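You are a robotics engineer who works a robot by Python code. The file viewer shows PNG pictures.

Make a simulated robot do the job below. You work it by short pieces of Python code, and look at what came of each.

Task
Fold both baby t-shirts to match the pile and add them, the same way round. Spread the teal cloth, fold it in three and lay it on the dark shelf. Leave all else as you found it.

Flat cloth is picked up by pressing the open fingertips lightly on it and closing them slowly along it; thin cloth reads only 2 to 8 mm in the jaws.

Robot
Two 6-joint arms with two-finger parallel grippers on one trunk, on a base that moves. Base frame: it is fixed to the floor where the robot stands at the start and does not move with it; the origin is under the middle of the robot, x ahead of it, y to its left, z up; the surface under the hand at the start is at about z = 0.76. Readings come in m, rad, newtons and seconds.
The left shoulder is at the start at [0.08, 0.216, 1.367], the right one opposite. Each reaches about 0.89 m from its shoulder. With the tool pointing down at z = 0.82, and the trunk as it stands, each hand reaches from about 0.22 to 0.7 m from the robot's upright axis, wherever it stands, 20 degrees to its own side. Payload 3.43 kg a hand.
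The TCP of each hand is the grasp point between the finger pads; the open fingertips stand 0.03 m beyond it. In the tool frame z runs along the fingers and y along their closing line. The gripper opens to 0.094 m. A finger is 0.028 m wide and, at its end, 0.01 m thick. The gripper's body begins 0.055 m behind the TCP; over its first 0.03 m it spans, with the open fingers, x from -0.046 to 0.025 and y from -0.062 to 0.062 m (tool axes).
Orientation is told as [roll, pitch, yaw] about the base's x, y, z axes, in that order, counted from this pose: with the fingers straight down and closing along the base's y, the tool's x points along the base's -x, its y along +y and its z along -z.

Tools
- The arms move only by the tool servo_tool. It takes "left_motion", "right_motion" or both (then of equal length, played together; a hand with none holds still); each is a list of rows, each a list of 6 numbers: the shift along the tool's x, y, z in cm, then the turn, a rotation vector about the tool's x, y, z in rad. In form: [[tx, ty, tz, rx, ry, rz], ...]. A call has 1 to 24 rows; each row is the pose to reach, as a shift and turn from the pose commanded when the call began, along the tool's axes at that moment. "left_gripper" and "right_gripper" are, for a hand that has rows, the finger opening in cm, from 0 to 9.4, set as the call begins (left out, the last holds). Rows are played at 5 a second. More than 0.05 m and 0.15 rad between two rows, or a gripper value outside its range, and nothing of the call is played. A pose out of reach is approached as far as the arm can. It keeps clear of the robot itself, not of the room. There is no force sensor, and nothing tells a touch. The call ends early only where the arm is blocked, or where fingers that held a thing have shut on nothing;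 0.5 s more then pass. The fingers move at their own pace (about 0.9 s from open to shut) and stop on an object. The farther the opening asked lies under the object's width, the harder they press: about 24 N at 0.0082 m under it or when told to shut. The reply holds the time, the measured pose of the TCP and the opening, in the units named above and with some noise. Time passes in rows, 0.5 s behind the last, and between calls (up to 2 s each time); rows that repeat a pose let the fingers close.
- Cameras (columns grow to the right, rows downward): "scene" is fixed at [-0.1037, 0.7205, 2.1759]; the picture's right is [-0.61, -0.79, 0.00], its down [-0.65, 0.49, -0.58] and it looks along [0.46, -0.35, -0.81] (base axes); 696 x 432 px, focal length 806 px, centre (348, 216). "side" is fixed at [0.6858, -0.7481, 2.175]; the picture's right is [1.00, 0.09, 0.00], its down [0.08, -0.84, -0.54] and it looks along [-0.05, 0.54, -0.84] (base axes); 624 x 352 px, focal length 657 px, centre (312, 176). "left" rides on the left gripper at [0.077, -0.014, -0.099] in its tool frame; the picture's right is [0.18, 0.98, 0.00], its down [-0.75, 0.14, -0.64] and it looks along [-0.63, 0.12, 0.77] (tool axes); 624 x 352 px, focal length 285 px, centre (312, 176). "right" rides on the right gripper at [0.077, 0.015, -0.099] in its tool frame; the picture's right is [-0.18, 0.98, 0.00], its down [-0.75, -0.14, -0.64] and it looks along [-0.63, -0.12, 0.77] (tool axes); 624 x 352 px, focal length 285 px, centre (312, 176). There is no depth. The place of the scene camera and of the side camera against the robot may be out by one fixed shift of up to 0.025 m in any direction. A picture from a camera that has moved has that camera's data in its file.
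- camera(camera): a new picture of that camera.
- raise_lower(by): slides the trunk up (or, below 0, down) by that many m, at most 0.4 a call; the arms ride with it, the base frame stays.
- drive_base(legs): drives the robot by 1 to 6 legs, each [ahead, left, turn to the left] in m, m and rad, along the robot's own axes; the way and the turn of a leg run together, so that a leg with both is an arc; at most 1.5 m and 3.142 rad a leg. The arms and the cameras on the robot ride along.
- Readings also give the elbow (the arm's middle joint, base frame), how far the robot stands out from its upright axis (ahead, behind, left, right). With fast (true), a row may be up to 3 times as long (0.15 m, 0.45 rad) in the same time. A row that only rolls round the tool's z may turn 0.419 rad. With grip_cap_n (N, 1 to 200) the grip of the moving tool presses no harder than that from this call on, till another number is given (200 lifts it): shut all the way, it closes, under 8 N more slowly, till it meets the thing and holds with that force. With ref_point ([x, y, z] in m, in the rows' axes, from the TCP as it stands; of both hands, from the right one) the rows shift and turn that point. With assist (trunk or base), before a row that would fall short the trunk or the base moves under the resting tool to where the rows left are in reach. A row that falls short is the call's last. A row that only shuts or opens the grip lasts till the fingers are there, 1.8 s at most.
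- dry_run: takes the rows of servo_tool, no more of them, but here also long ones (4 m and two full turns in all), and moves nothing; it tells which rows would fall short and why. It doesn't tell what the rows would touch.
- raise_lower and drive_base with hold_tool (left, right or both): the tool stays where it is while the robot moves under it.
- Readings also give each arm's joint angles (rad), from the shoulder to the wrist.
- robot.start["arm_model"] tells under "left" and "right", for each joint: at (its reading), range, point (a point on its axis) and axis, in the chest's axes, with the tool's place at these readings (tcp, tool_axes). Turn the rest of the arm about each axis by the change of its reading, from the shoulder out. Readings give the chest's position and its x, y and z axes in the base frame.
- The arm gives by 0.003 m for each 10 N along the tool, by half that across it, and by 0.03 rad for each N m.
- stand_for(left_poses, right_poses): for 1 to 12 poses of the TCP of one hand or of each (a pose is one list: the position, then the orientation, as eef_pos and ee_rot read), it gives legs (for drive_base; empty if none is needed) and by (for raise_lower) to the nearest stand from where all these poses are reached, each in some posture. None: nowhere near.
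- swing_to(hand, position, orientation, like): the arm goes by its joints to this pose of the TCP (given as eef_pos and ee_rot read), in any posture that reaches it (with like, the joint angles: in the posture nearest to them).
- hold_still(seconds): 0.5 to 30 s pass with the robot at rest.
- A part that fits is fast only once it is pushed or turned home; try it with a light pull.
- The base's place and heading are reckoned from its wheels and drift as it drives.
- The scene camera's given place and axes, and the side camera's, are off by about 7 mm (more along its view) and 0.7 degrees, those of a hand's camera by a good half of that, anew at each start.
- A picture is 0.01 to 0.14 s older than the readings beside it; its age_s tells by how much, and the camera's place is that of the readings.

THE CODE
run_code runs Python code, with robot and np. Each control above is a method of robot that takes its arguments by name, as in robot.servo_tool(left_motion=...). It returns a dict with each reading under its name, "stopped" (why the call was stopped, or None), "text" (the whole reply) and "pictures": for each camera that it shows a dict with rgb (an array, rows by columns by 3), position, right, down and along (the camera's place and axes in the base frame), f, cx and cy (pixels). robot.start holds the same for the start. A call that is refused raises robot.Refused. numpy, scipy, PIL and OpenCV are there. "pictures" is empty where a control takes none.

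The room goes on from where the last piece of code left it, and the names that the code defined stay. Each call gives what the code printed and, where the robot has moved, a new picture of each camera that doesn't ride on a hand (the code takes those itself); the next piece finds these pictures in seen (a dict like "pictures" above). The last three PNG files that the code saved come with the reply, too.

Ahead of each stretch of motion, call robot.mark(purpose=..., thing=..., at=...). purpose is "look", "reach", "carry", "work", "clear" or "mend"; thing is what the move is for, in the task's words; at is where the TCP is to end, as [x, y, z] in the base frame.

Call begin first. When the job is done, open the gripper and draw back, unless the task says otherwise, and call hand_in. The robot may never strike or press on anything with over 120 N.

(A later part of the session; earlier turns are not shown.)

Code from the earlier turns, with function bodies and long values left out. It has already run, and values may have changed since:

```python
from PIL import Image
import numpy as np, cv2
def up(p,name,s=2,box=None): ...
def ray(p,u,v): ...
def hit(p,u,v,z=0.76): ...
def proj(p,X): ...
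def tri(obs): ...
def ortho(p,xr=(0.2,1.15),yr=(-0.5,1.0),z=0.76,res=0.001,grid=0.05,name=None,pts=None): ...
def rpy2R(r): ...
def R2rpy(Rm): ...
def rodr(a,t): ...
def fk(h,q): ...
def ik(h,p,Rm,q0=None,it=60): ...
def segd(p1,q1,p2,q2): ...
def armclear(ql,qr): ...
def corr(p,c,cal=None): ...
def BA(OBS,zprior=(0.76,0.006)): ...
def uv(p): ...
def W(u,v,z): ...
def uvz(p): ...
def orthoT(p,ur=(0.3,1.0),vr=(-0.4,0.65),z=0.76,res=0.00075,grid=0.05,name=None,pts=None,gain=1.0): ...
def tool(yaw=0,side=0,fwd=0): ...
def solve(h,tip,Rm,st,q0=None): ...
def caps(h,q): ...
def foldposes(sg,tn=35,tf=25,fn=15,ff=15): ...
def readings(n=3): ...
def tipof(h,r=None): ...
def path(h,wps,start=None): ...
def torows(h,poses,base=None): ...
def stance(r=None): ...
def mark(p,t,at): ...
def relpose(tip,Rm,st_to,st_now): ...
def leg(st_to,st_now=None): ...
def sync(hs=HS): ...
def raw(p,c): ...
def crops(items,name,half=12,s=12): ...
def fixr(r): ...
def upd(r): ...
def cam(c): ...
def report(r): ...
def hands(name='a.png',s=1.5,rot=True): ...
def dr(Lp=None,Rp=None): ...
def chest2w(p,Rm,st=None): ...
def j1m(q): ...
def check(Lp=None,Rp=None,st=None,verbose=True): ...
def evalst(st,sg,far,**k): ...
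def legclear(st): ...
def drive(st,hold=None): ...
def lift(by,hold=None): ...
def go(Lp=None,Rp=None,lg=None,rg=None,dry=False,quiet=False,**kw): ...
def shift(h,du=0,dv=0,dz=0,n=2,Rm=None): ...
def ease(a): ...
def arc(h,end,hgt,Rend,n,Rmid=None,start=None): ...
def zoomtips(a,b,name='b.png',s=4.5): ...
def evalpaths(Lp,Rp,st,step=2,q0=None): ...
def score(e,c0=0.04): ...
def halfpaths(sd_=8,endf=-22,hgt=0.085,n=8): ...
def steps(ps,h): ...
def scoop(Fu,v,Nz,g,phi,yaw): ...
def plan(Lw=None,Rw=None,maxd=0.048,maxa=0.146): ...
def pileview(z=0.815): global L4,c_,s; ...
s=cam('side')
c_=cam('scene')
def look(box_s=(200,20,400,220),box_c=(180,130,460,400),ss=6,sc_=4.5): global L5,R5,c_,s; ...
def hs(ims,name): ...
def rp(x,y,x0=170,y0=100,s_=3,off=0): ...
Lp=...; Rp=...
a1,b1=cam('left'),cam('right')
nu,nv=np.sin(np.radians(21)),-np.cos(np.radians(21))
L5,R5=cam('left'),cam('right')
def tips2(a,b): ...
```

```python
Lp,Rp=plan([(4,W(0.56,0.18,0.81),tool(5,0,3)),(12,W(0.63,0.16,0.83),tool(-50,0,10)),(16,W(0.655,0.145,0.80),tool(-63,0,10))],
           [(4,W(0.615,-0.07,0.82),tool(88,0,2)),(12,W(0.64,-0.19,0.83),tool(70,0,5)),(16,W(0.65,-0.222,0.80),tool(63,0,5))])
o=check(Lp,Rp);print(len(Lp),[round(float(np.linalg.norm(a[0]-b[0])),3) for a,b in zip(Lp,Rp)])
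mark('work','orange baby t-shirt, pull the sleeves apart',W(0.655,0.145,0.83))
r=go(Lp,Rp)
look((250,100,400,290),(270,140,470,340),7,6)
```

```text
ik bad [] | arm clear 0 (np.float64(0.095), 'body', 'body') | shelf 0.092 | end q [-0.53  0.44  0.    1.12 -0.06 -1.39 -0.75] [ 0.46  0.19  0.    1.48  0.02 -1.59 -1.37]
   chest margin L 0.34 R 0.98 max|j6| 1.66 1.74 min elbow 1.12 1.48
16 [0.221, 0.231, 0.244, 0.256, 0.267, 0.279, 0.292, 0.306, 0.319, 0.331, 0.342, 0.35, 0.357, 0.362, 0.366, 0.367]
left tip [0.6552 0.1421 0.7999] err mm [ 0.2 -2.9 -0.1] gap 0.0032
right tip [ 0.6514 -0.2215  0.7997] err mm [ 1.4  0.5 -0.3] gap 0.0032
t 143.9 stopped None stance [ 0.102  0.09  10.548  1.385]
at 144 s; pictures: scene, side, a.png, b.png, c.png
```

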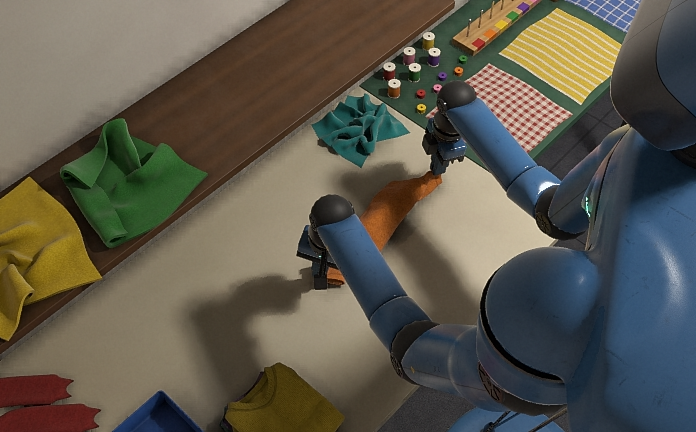

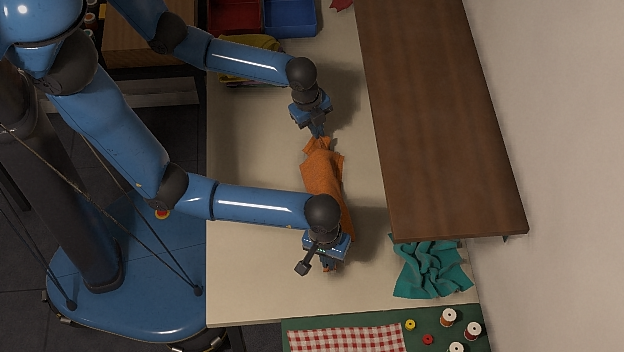

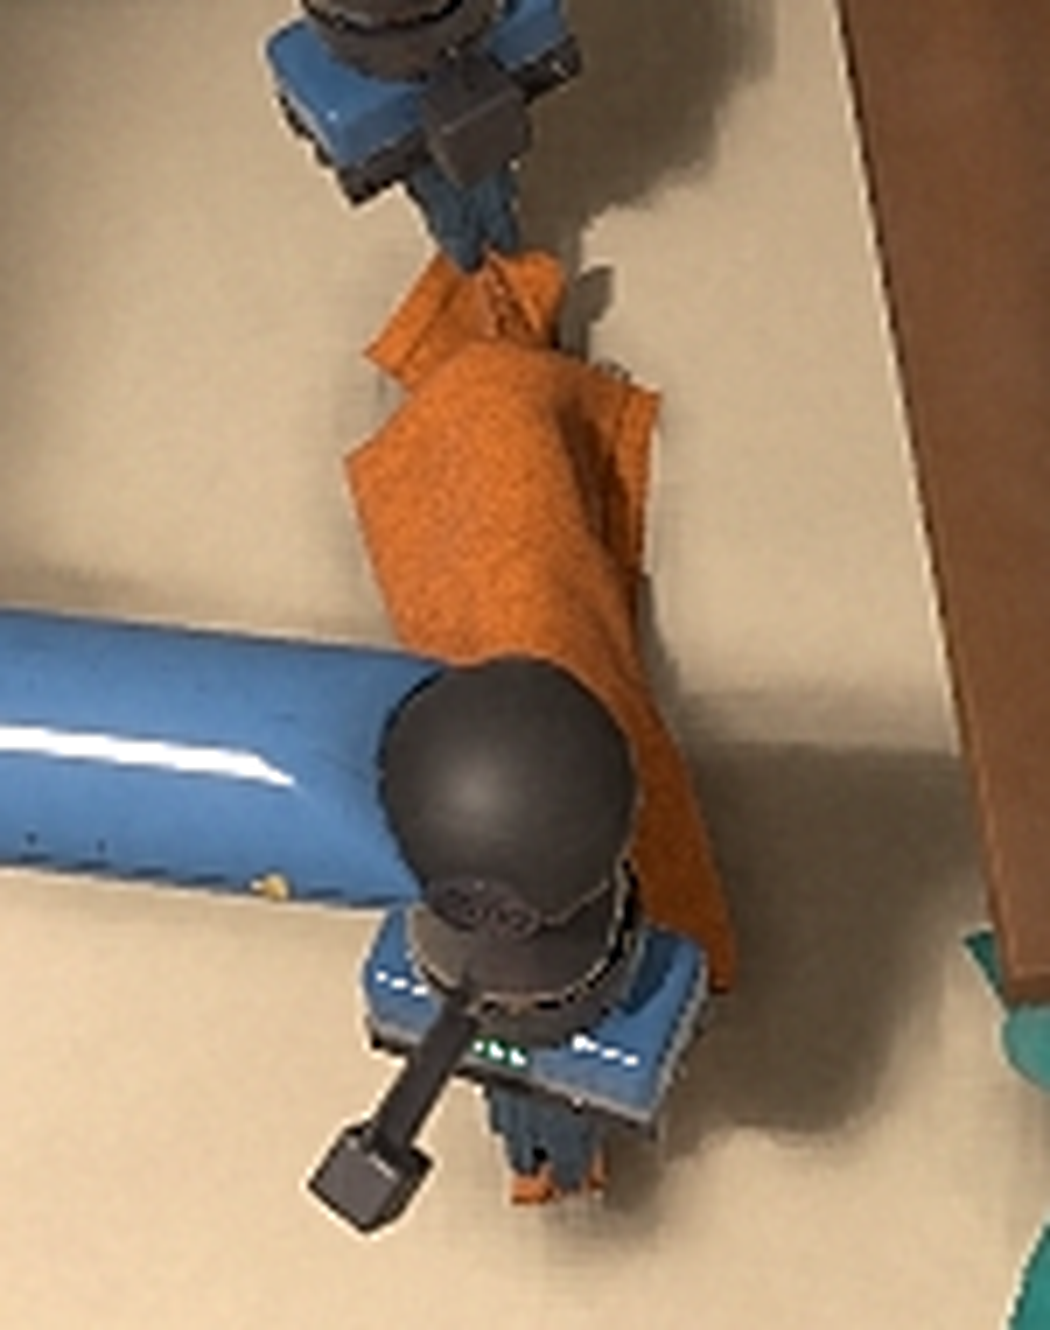

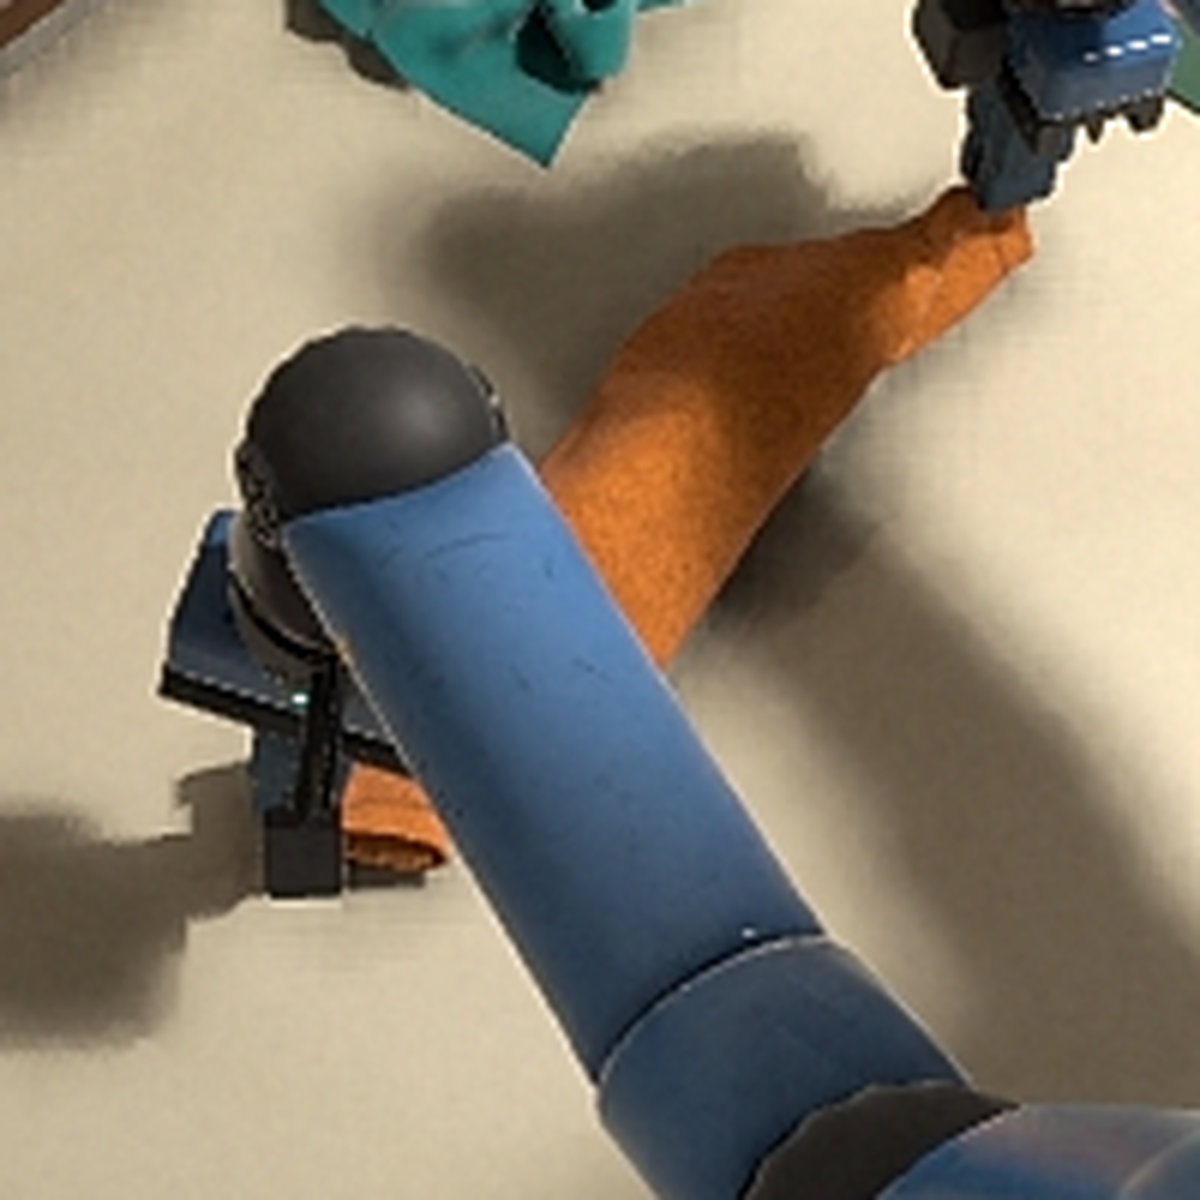

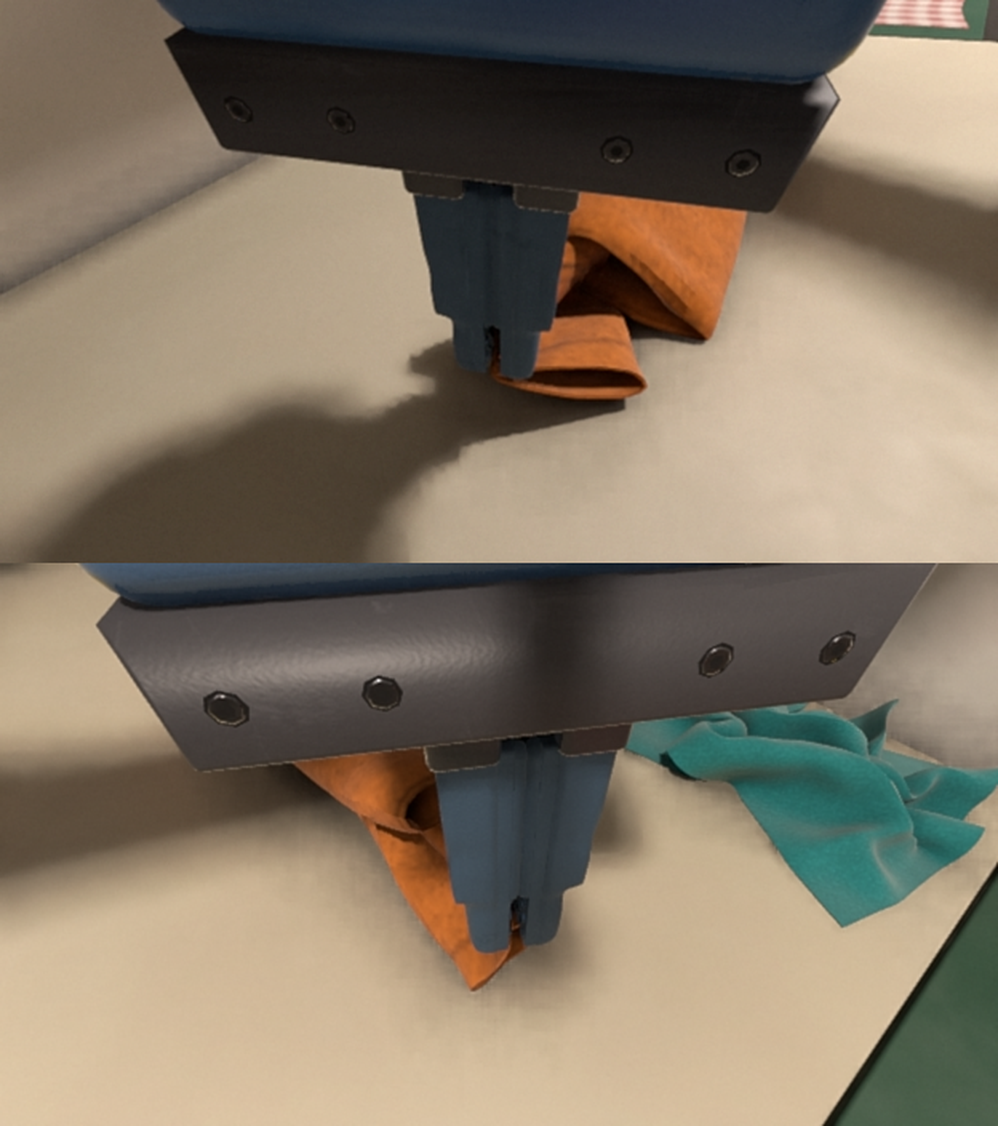

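```python
Lp,Rp=plan([(7,W(0.70,0.143,0.905),tool(-63,0,25))],[(7,W(0.70,-0.222,0.905),tool(63,0,25))])
o=check(Lp,Rp)
r=go(Lp,Rp)
look((270,80,400,260),(270,120,470,300),7,6)
```

```text
ik bad [] | arm clear 6 (np.float64(0.239), 'body', 'body') | shelf 0.073 | end q [-0.54  0.4   0.    1.45 -0.15 -1.44 -0.75] [ 0.48  0.15  0.    1.81  0.12 -1.54 -1.37]
   chest margin L 0.34 R 1.40 max|j6| 1.44 1.60 min elbow 1.15 1.51
left tip [0.7001 0.14   0.9043] err mm [ 0.1 -3.  -0.7] gap 0.0032
right tip [ 0.7011 -0.2223  0.9049] err mm [ 1.1 -0.3 -0.1] gap 0.0032
t 145.8 stopped None stance [ 0.102  0.09  10.543  1.385]
at 147 s; pictures: scene, side, a.png, b.png, c.png
```

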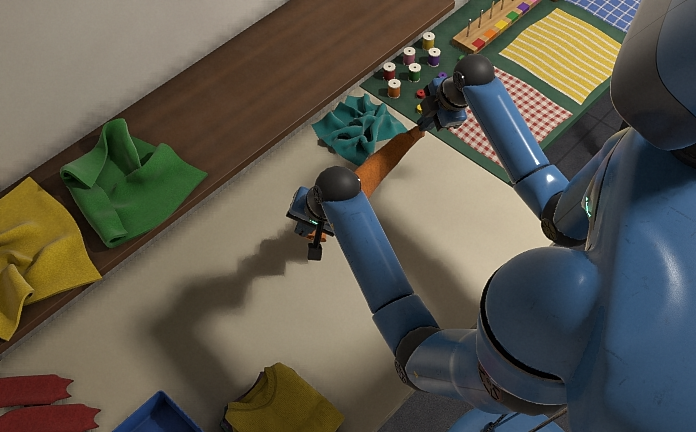

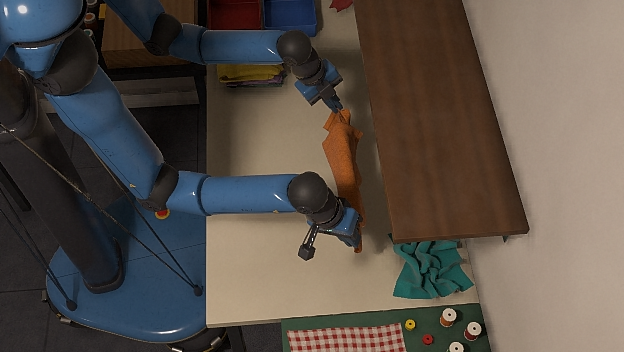

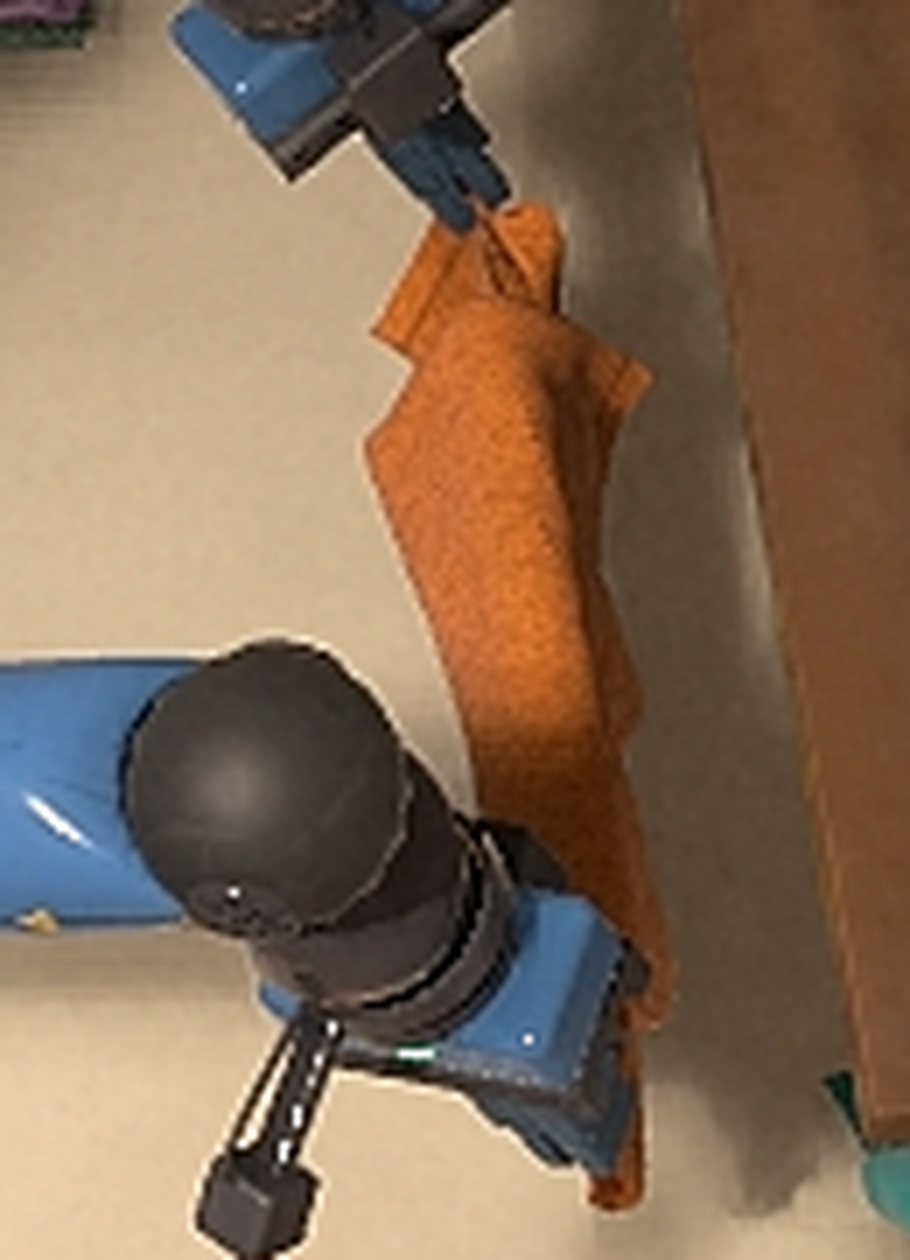

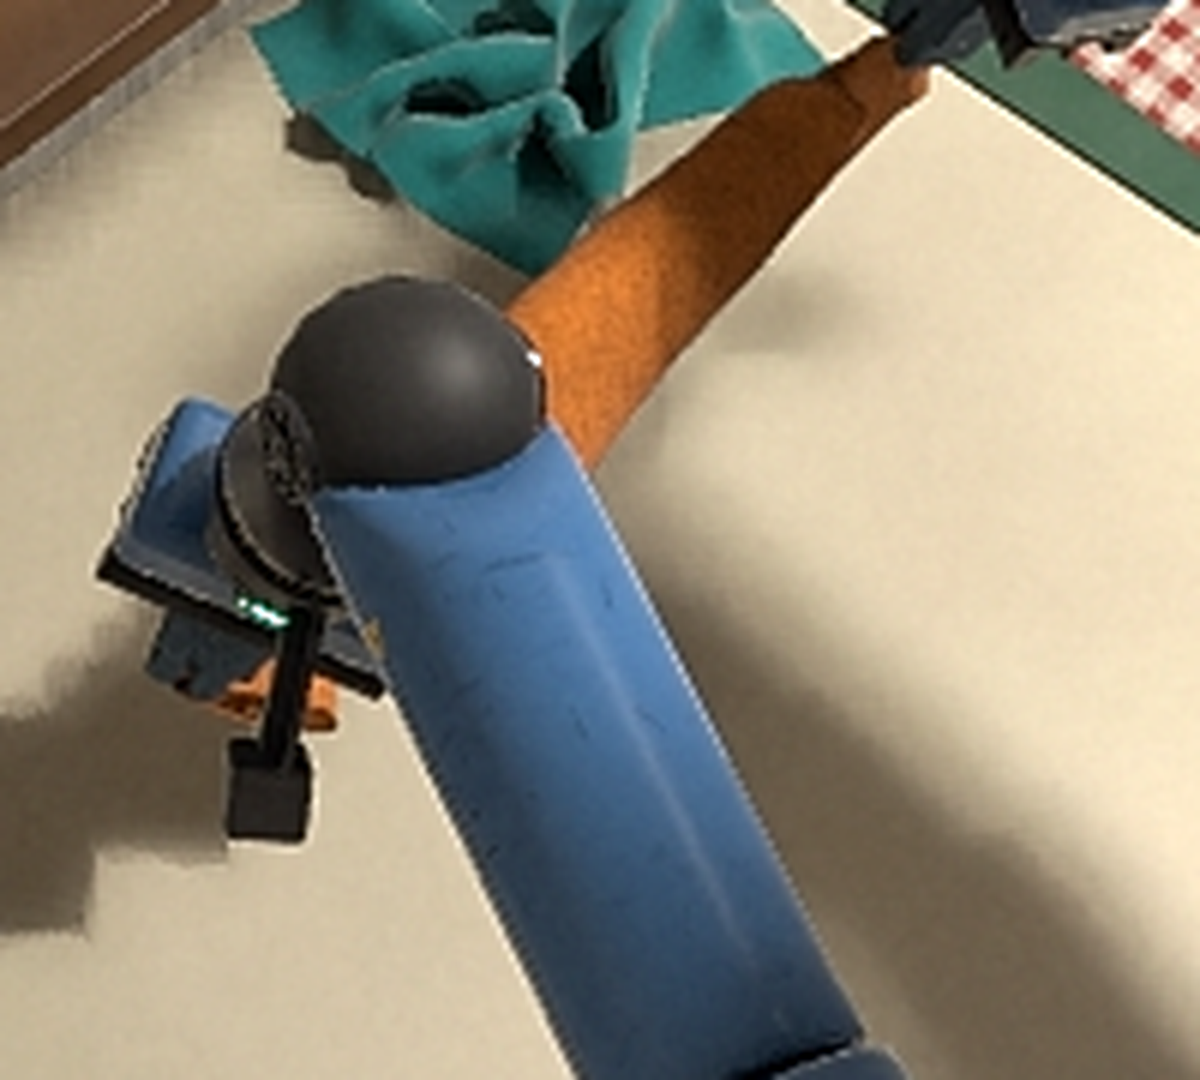

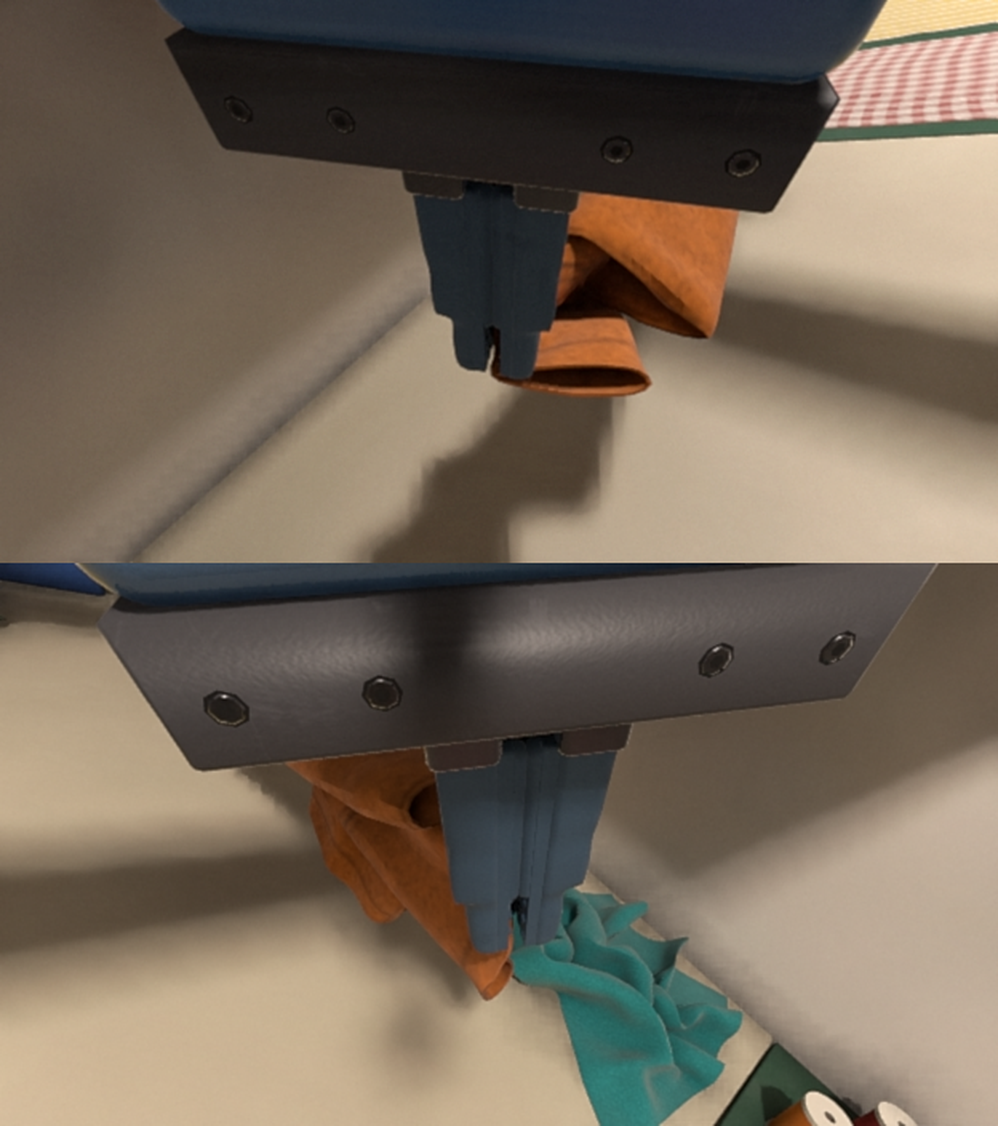

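```python
wp=[(4,0.75,0.868,28),(6,0.745,0.846,26),(10,0.69,0.825,16),(14,0.645,0.795,8),(16,0.638,0.778,5)]
Lp,Rp=plan([(k,W(u,0.143,z),tool(-63,0,f)) for k,u,z,f in wp],[(k,W(u,-0.222,z),tool(63,0,f)) for k,u,z,f in wp])
o=check(Lp,Rp)
r=go(Lp,Rp)
look((270,100,400,290),(270,140,470,340),7,6)
```

```text
ik bad [] | arm clear 0 (np.float64(0.239), 'body', 'body') | shelf 0.067 | end q [-0.53  0.46  0.    1.03 -0.03 -1.4  -0.75] [ 0.46  0.16  0.    1.46  0.02 -1.54 -1.38]
   chest margin L 0.33 R 1.37 max|j6| 1.42 1.54 min elbow 1.03 1.46
left tip [0.6378 0.1399 0.778 ] err mm [-0.2 -3.1  0. ] gap 0.0032
right tip [ 0.639  -0.2218  0.7777] err mm [ 1.   0.2 -0.3] gap 0.0032
t 150.6 stopped None stance [ 0.102  0.09  10.548  1.385]
at 151 s; pictures: scene, side, a.png, b.png, c.png
```

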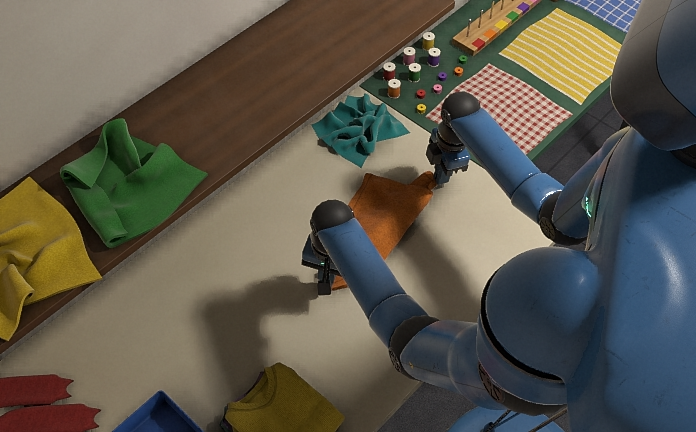

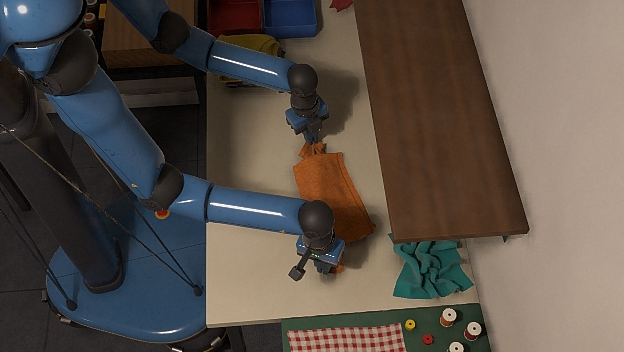

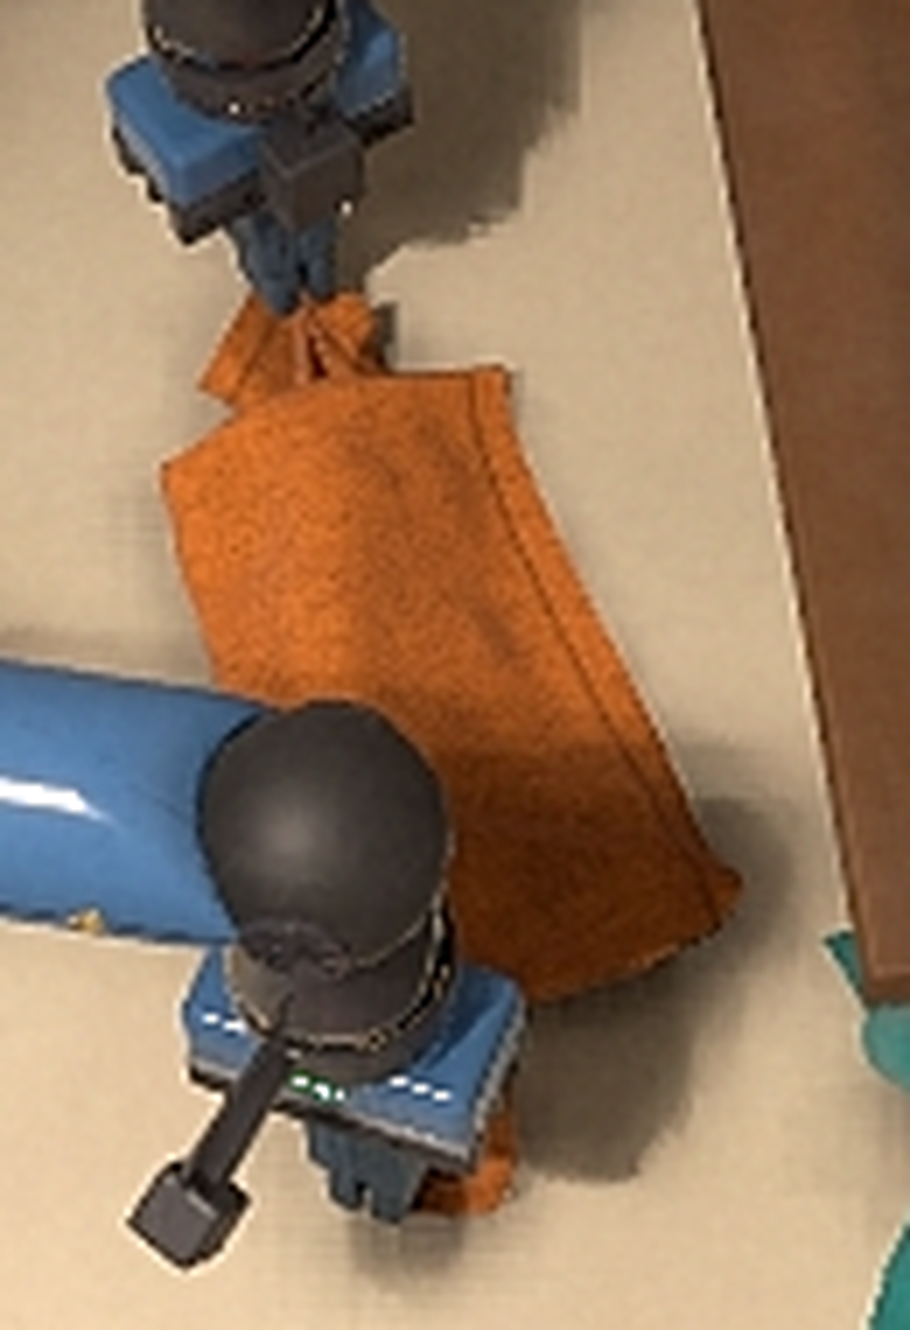

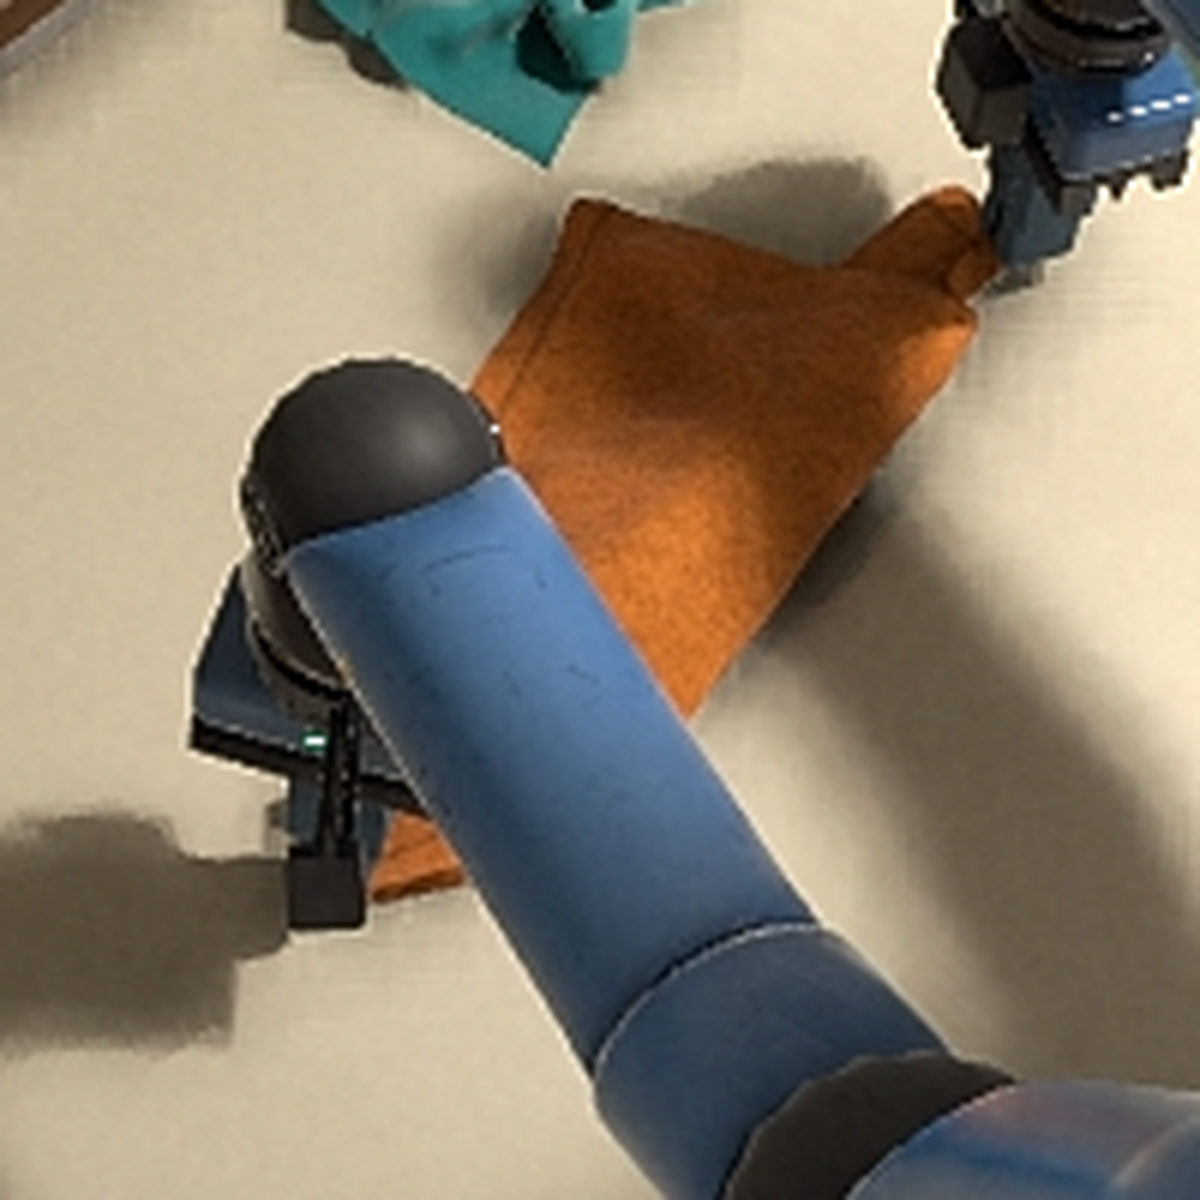

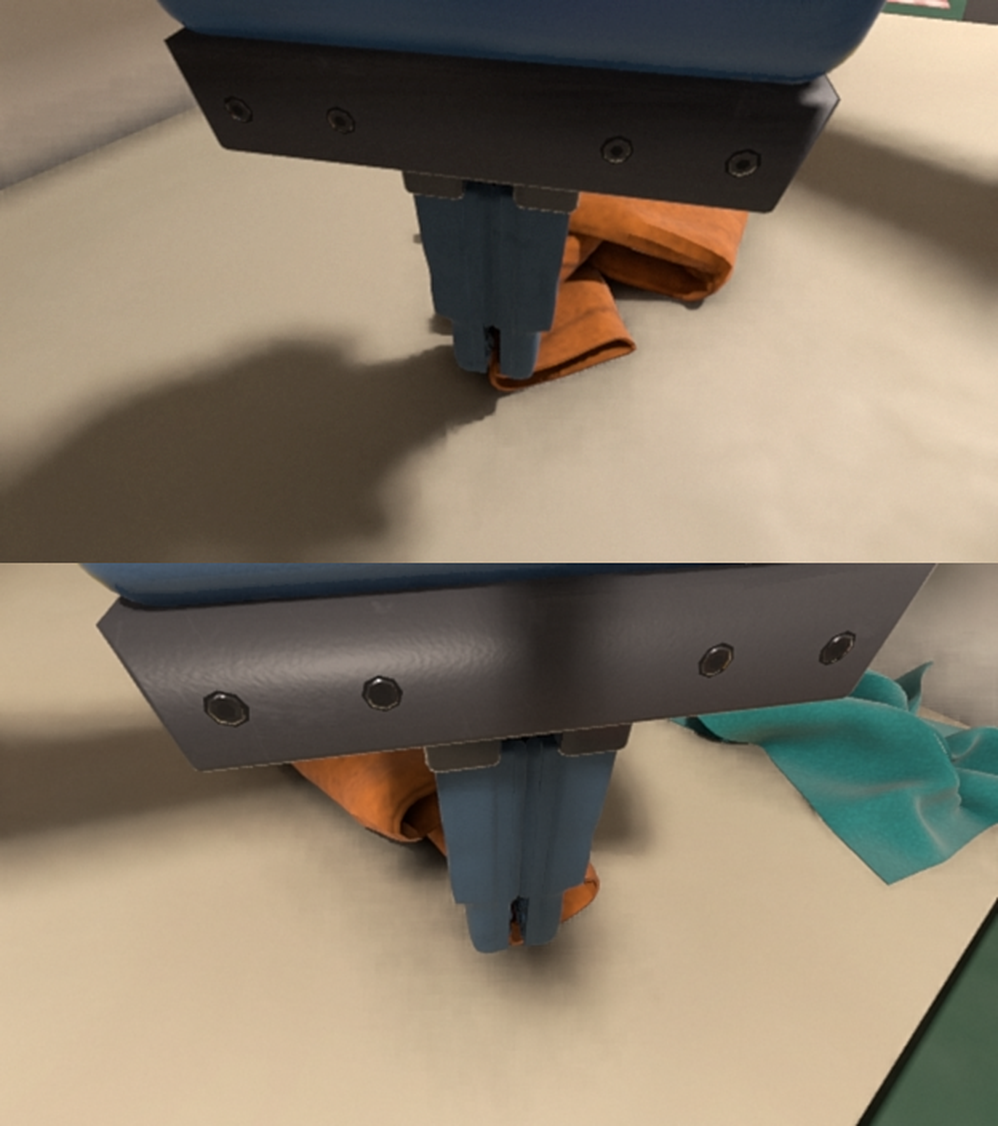

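```python
Lp,Rp=plan([(2,W(0.638,0.146,0.782),tool(-63,0,5)),(5,W(0.645,0.15,0.82),tool(-66,0,8)),(9,W(0.70,0.12,0.83),tool(-80,0,16))],
           [(2,W(0.638,-0.225,0.782),tool(63,0,5)),(5,W(0.645,-0.225,0.82),tool(72,0,8)),(9,W(0.745,-0.17,0.83),tool(100,0,16))])
o=check(Lp,Rp)
mark('reach','orange baby t-shirt, hem corners',W(0.71,0.075,0.80))
r=go(Lp,Rp,lg=3.6,rg=3.6)
ST5=(0.17,0.1,-19,1.385)
s0=np.array(stance())
for a in [0.5,1]: check(Lp[-1:],Rp[-1:],tuple(s0+(np.array(ST5)-s0)*a))
s=cam('side');c_=cam('scene');L5,R5=hands()
hs([orthoT(p,(0.52,0.84),(-0.28,0.2),0.768,0.0006,0.05,gain=g) for p,g in ((s,1.4),(c_,1.3))],'b.png')
hs([orthoT(p,(0.52,0.84),(-0.28,0.2),0.768,0.0006,0.05,gain=g) for p,g in ((L5,1.4),(R5,1.1))],'c.png')
```

```text
ik bad [] | arm clear 10 (np.float64(0.197), 'body', 'body') | shelf 0.046 | end q [-0.56  0.52  0.    1.06 -0.11 -1.32 -1.01] [ 0.32  0.31  0.    1.4   0.04 -1.43 -1.88]
   chest margin L 0.29 R 1.22 max|j6| 1.51 1.62 min elbow 1.03 1.40
left tip [0.6998 0.1185 0.8294] err mm [-0.2 -1.5 -0.6] gap 0.0362
right tip [ 0.7454 -0.1698  0.8299] err mm [ 0.4  0.2 -0.1] gap 0.0362
t 153.3 stopped None stance [ 0.102  0.09  10.543  1.385]
ik bad [] | arm clear 0 (np.float64(0.197), 'body', 'body') | shelf 0.046 | end q [-0.35  0.25  0.    1.48 -0.11 -1.47 -0.97] [ 0.02  0.36  0.    1.31  0.03 -1.4  -1.84]
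   chest margin L 0.56 R 0.91 max|j6| 1.47 1.40 min elbow 1.48 1.31
ik bad [] | arm clear 0 (np.float64(0.197), 'body', 'body') | shelf 0.046 | end q [-0.13  0.    0.    1.79 -0.12 -1.54 -0.95] [-0.25  0.44  0.    1.2   0.02 -1.36 -1.83]
   chest margin L 0.91 R 0.62 max|j6| 1.54 1.36 min elbow 1.79 1.20
at 153 s; pictures: scene, side, a.png, b.png, c.png
```

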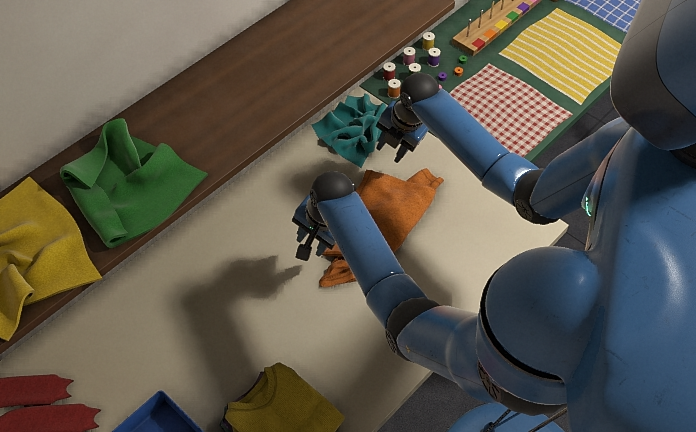

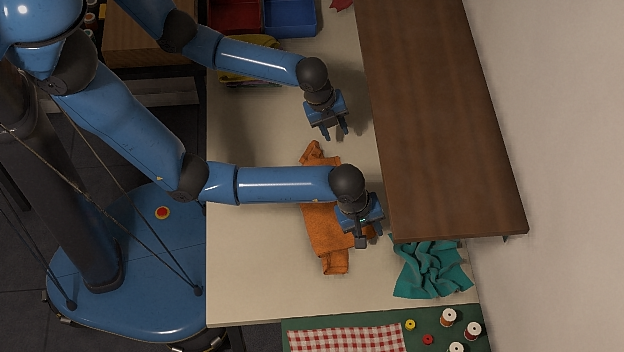

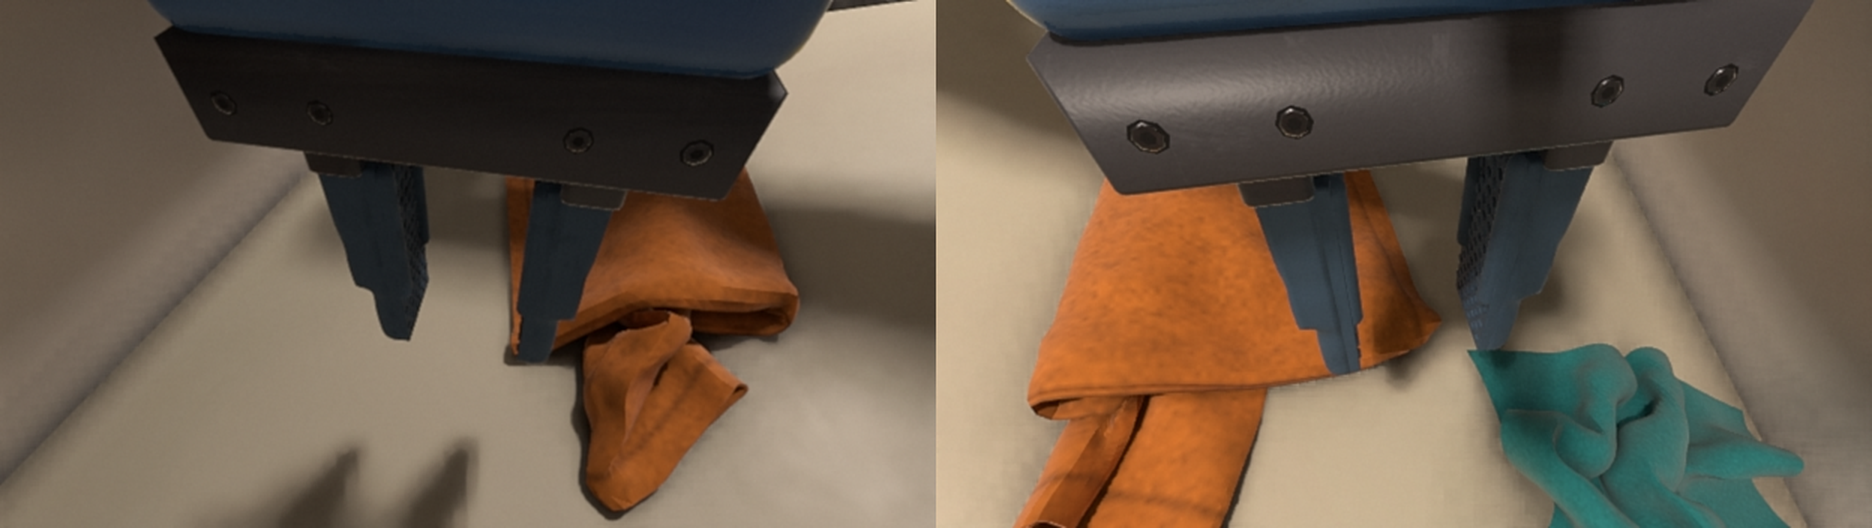

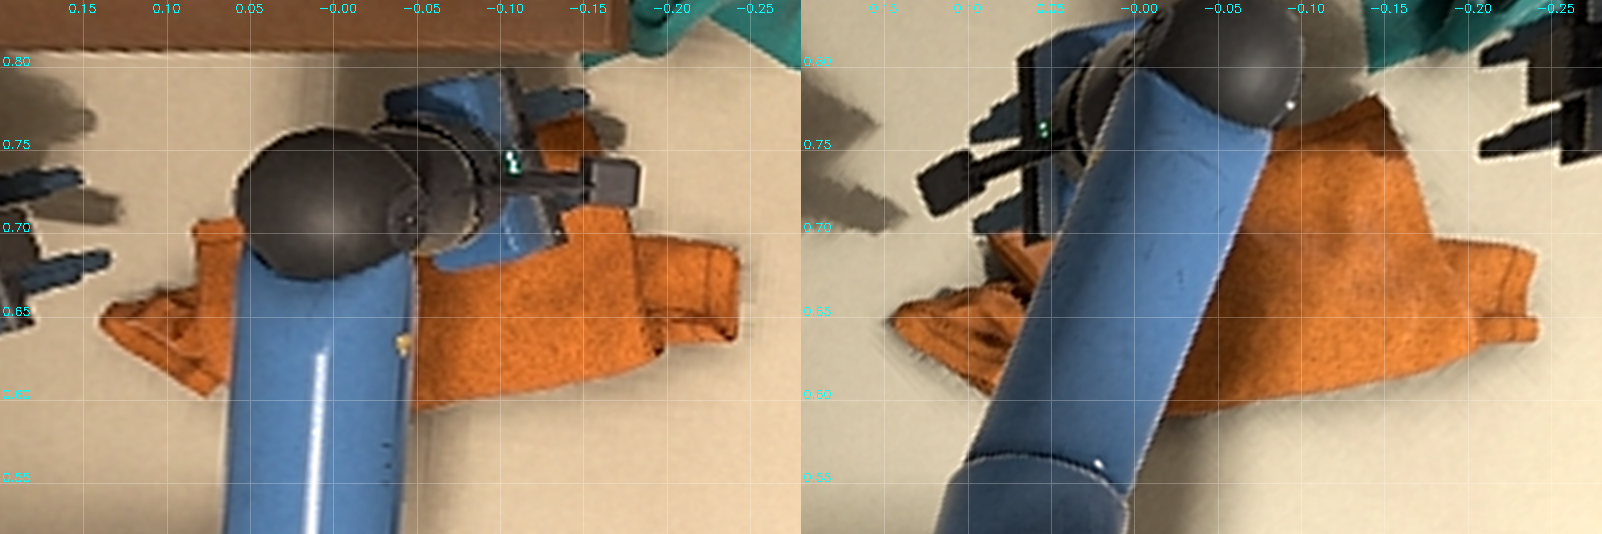

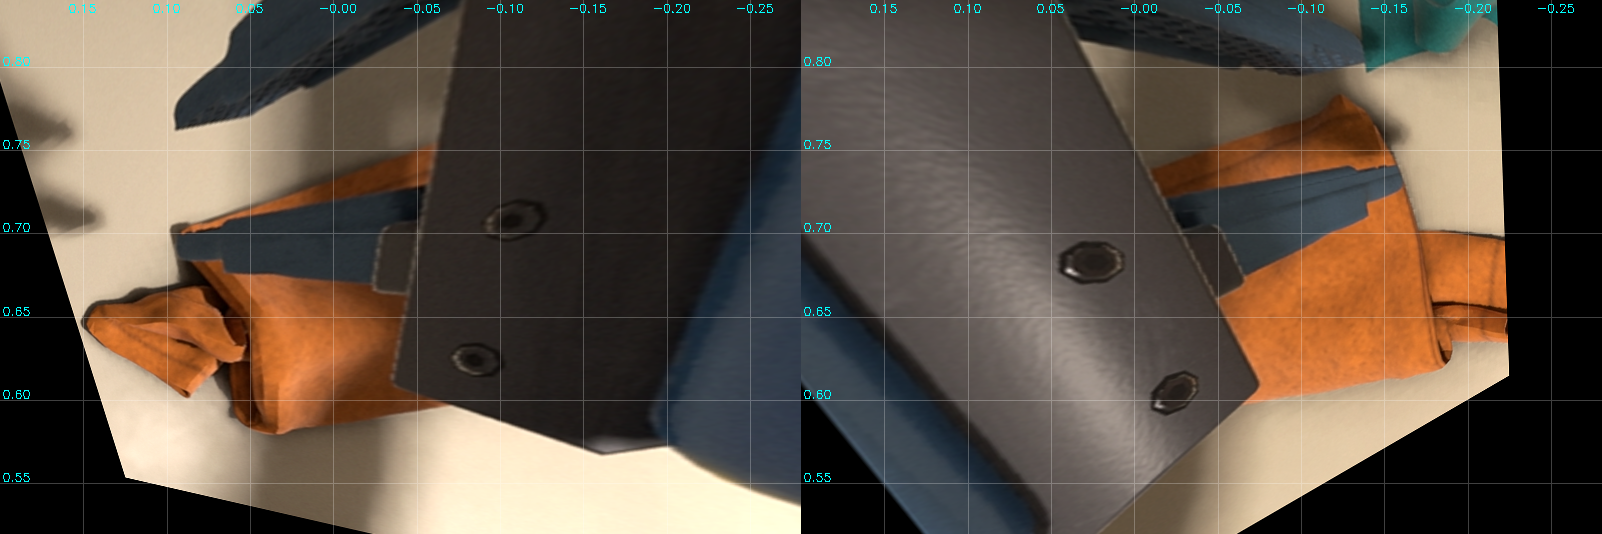

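```python
drive(ST5,'both');lift(-0.035)
L5,R5=hands();s=cam('side')
hs([orthoT(L5,(0.6,0.84),(0.0,0.2),0.765,0.0004,0.02,gain=1.4),orthoT(R5,(0.6,0.84),(-0.26,-0.06),0.761,0.0004,0.02,gain=1.1),orthoT(s,(0.6,0.84),(-0.26,0.04),0.761,0.0004,0.02,gain=1.4)],'b.png')
```

```text
left tip [0.7011 0.1076 0.8295] err mm [0. 0. 0.] gap 0.0362
right tip [ 0.7425 -0.1814  0.8298] err mm [0. 0. 0.] gap 0.0362
t 158.2 stopped None stance [  0.171   0.099 -20.038   1.385]
left tip [0.7011 0.1076 0.7955] err mm [0. 0. 0.] gap 0.0362
right tip [ 0.7423 -0.1814  0.7958] err mm [0. 0. 0.] gap 0.0362
t 159.3 stopped None stance [  0.171   0.099 -20.038   1.35 ]
at 159 s; pictures: scene, side, a.png, b.png
```

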